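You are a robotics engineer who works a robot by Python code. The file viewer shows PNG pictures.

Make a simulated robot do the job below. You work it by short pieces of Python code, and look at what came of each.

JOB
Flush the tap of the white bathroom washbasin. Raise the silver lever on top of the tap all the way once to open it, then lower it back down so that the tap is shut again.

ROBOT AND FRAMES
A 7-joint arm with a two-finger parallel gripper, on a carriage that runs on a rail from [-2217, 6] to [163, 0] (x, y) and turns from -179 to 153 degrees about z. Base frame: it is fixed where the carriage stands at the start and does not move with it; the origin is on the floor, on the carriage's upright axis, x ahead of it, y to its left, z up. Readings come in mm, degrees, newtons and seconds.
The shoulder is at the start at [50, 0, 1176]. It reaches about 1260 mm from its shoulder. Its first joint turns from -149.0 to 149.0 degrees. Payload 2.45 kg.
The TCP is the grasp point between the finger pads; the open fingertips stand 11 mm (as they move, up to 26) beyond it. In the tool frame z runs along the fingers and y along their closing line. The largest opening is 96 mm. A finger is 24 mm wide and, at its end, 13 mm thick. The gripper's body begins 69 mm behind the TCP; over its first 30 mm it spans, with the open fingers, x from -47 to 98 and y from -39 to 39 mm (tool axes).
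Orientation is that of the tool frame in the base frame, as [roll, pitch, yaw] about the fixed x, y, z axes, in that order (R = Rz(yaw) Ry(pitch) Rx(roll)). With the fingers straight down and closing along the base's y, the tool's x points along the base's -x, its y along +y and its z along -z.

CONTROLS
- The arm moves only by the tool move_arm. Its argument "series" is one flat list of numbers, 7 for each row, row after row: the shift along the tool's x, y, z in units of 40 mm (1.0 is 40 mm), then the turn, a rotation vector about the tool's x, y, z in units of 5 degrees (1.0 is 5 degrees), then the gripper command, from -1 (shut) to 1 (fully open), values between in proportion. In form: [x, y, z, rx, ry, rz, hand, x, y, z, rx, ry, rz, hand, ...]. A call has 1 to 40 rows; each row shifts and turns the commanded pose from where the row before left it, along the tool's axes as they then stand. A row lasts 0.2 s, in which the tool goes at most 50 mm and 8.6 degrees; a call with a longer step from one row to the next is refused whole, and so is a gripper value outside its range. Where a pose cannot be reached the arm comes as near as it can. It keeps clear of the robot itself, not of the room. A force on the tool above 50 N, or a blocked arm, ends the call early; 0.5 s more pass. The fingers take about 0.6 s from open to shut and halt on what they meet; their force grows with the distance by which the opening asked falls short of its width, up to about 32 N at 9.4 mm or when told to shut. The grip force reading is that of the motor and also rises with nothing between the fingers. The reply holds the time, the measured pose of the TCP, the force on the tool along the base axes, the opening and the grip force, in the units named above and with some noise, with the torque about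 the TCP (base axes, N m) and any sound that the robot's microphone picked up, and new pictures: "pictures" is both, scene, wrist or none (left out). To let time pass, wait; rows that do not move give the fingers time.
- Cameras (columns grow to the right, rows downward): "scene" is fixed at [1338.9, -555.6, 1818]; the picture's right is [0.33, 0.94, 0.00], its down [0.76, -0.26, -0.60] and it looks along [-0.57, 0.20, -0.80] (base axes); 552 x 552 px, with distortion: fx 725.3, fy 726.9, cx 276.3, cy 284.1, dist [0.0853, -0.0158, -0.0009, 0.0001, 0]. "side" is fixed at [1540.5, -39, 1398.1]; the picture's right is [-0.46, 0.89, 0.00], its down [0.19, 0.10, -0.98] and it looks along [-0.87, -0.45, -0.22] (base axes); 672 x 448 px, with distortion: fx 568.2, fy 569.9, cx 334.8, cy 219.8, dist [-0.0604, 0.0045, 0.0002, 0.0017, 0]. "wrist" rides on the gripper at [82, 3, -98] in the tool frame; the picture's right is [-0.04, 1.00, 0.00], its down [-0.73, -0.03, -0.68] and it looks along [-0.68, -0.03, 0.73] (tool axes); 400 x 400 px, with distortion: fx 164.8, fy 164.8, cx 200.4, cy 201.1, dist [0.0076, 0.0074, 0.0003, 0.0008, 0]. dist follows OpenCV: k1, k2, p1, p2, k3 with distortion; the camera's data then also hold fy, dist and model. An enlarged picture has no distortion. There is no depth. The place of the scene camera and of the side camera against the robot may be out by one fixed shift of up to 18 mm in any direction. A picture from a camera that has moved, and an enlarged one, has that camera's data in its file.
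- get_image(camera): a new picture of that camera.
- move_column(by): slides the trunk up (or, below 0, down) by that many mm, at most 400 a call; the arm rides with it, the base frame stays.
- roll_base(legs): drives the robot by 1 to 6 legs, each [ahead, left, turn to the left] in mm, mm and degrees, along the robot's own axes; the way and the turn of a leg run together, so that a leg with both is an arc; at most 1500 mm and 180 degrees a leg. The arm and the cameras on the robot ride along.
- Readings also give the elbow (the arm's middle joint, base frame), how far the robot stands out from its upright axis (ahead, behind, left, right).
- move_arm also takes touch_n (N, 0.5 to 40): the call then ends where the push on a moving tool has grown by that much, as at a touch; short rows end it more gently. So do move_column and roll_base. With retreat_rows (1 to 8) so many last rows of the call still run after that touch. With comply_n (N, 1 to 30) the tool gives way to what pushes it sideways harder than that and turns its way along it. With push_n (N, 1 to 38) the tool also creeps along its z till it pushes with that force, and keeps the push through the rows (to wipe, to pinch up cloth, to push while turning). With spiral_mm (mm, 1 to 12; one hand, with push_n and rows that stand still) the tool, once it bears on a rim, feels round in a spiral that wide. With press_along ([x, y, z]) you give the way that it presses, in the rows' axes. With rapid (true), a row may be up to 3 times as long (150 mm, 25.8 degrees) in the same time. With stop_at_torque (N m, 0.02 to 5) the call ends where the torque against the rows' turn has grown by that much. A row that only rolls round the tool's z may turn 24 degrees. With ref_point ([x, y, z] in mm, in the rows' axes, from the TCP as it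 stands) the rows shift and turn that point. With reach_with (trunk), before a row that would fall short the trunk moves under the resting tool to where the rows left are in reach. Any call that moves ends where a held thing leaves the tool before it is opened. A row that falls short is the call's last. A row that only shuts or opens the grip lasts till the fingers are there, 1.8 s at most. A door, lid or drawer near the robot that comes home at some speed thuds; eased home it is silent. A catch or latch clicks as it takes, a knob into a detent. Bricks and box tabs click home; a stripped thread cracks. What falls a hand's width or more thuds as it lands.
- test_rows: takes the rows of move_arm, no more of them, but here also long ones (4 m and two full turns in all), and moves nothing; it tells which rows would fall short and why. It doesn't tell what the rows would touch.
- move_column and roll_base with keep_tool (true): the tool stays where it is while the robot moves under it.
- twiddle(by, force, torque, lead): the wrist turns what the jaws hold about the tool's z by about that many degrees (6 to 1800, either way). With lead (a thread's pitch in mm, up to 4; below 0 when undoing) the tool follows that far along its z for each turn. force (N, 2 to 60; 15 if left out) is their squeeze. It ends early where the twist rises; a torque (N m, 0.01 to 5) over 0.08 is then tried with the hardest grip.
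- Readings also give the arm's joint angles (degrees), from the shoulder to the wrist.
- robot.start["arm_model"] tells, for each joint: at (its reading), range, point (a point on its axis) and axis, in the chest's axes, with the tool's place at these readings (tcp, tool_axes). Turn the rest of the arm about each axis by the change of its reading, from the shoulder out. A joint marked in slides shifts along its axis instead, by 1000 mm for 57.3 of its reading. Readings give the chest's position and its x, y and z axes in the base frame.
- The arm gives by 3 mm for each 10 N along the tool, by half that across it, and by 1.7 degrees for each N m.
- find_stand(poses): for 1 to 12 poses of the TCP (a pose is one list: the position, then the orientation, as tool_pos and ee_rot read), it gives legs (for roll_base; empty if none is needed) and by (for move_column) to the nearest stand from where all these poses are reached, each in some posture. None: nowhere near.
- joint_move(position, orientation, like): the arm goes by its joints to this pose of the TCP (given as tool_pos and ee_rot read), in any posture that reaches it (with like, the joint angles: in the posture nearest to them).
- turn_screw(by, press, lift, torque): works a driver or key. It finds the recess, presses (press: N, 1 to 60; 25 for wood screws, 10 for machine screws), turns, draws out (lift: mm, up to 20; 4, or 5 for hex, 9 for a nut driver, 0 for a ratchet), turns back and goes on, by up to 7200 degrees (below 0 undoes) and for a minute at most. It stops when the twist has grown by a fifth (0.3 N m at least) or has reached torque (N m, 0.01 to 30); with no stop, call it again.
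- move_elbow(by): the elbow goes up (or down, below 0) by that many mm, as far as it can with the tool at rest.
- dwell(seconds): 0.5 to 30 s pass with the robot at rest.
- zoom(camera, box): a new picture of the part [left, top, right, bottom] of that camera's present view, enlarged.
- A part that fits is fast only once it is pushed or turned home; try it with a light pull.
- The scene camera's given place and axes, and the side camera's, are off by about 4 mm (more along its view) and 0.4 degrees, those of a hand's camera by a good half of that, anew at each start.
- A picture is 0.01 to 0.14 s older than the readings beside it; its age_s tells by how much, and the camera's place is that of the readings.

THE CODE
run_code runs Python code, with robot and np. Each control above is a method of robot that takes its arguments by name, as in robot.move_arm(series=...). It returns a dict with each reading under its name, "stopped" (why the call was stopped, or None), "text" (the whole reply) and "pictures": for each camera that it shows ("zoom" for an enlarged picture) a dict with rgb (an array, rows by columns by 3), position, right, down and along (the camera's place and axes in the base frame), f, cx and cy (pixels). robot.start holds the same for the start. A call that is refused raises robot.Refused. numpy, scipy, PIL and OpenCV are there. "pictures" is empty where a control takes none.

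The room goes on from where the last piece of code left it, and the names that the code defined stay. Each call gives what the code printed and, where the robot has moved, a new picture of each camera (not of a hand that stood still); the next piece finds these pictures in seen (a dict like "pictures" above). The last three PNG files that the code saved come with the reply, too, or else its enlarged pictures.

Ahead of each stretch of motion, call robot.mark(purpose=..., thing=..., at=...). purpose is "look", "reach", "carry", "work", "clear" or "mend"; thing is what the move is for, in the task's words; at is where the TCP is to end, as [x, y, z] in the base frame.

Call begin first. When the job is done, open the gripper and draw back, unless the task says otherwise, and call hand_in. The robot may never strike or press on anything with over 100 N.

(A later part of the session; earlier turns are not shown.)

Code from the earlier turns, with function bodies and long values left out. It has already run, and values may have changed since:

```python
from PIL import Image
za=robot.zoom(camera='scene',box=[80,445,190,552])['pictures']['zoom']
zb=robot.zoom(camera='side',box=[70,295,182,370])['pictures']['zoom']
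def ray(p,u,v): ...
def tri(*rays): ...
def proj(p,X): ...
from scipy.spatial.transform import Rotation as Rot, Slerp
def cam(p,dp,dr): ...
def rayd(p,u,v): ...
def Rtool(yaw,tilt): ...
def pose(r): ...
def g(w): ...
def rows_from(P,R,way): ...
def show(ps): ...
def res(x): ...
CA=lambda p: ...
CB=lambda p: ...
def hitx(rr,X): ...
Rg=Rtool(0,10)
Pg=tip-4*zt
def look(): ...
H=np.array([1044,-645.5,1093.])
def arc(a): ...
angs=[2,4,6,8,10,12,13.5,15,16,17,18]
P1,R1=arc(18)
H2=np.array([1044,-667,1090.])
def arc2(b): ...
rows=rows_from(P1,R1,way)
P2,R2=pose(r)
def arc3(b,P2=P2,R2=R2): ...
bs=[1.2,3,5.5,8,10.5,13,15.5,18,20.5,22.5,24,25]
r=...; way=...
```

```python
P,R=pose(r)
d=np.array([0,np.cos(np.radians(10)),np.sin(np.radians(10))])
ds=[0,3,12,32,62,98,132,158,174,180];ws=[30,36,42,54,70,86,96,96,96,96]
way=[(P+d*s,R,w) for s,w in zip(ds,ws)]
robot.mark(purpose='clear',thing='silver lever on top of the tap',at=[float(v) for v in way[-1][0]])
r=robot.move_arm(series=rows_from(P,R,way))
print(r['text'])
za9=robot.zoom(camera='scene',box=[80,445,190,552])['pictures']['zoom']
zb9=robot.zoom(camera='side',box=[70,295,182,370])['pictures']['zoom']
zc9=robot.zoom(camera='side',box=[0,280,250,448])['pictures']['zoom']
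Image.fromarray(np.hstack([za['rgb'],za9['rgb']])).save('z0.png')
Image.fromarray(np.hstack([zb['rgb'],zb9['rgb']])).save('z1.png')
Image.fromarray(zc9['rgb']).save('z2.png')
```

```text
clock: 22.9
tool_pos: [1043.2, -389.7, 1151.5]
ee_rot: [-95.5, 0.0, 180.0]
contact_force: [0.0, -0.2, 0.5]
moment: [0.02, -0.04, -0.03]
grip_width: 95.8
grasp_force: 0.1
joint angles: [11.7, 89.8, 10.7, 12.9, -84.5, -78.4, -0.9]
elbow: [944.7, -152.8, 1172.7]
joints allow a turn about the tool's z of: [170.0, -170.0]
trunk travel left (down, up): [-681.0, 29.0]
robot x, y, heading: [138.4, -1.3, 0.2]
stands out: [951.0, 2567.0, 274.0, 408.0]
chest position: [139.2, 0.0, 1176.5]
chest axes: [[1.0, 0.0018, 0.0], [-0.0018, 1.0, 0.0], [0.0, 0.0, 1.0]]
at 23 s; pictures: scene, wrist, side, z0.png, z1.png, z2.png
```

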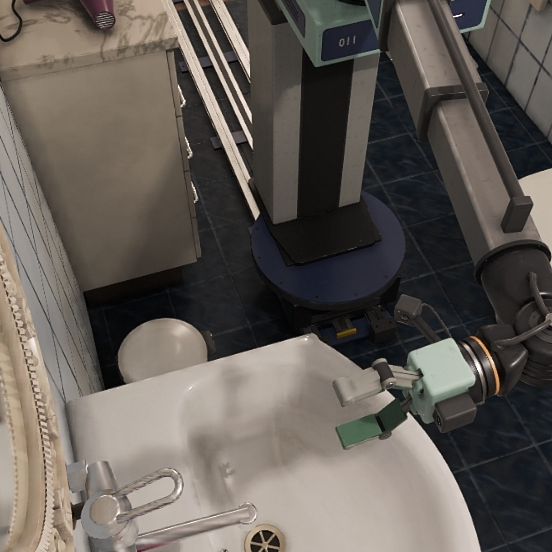

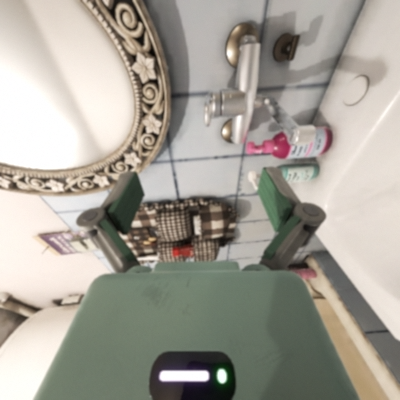

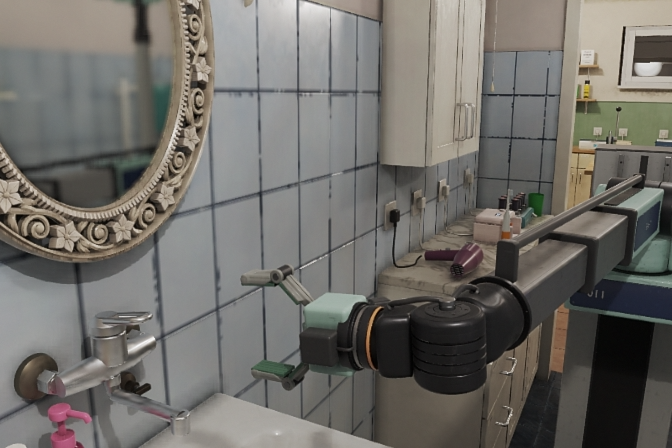

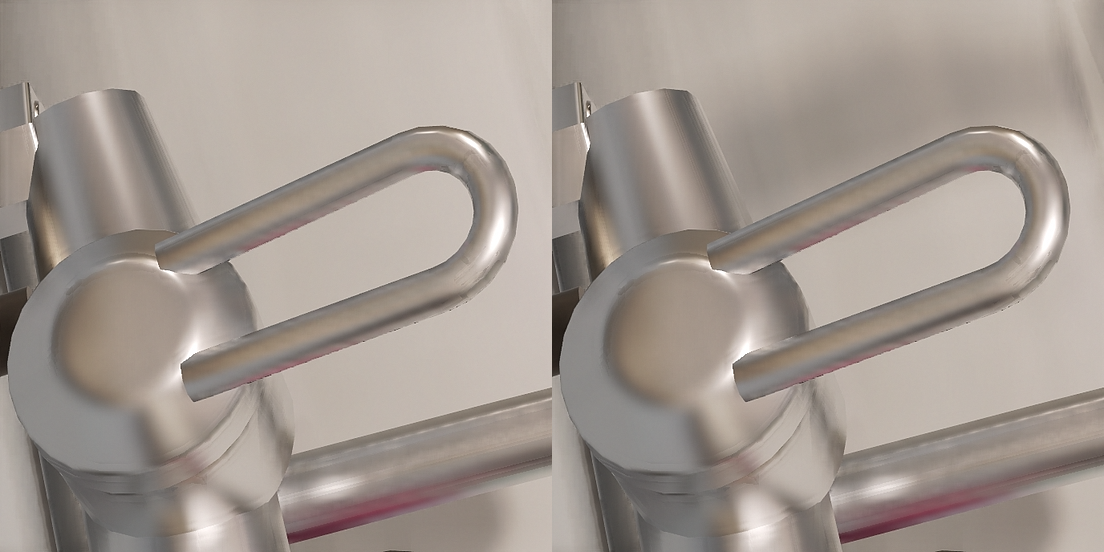

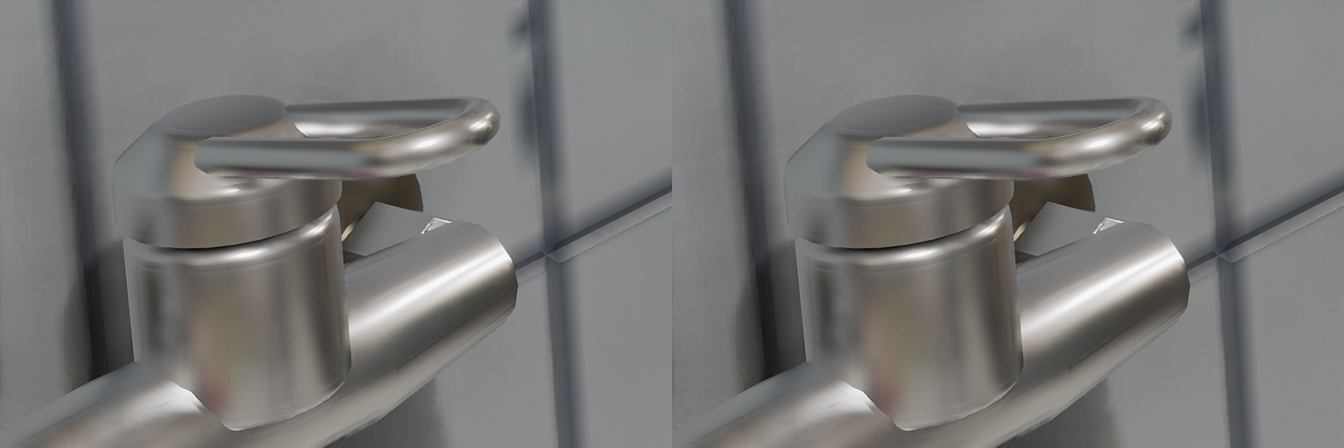

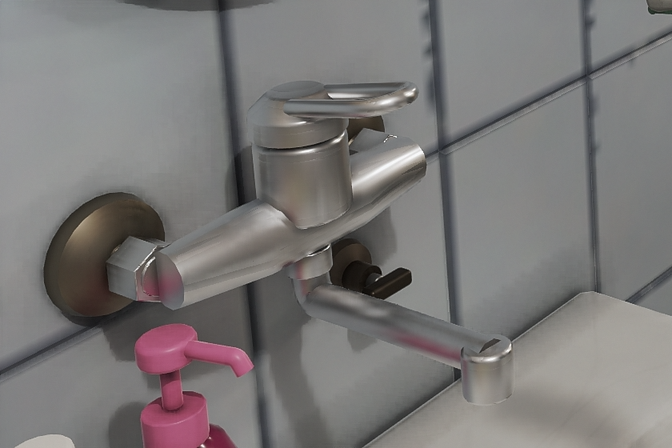

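Request:
hand_in()

```text
Handed in.
```

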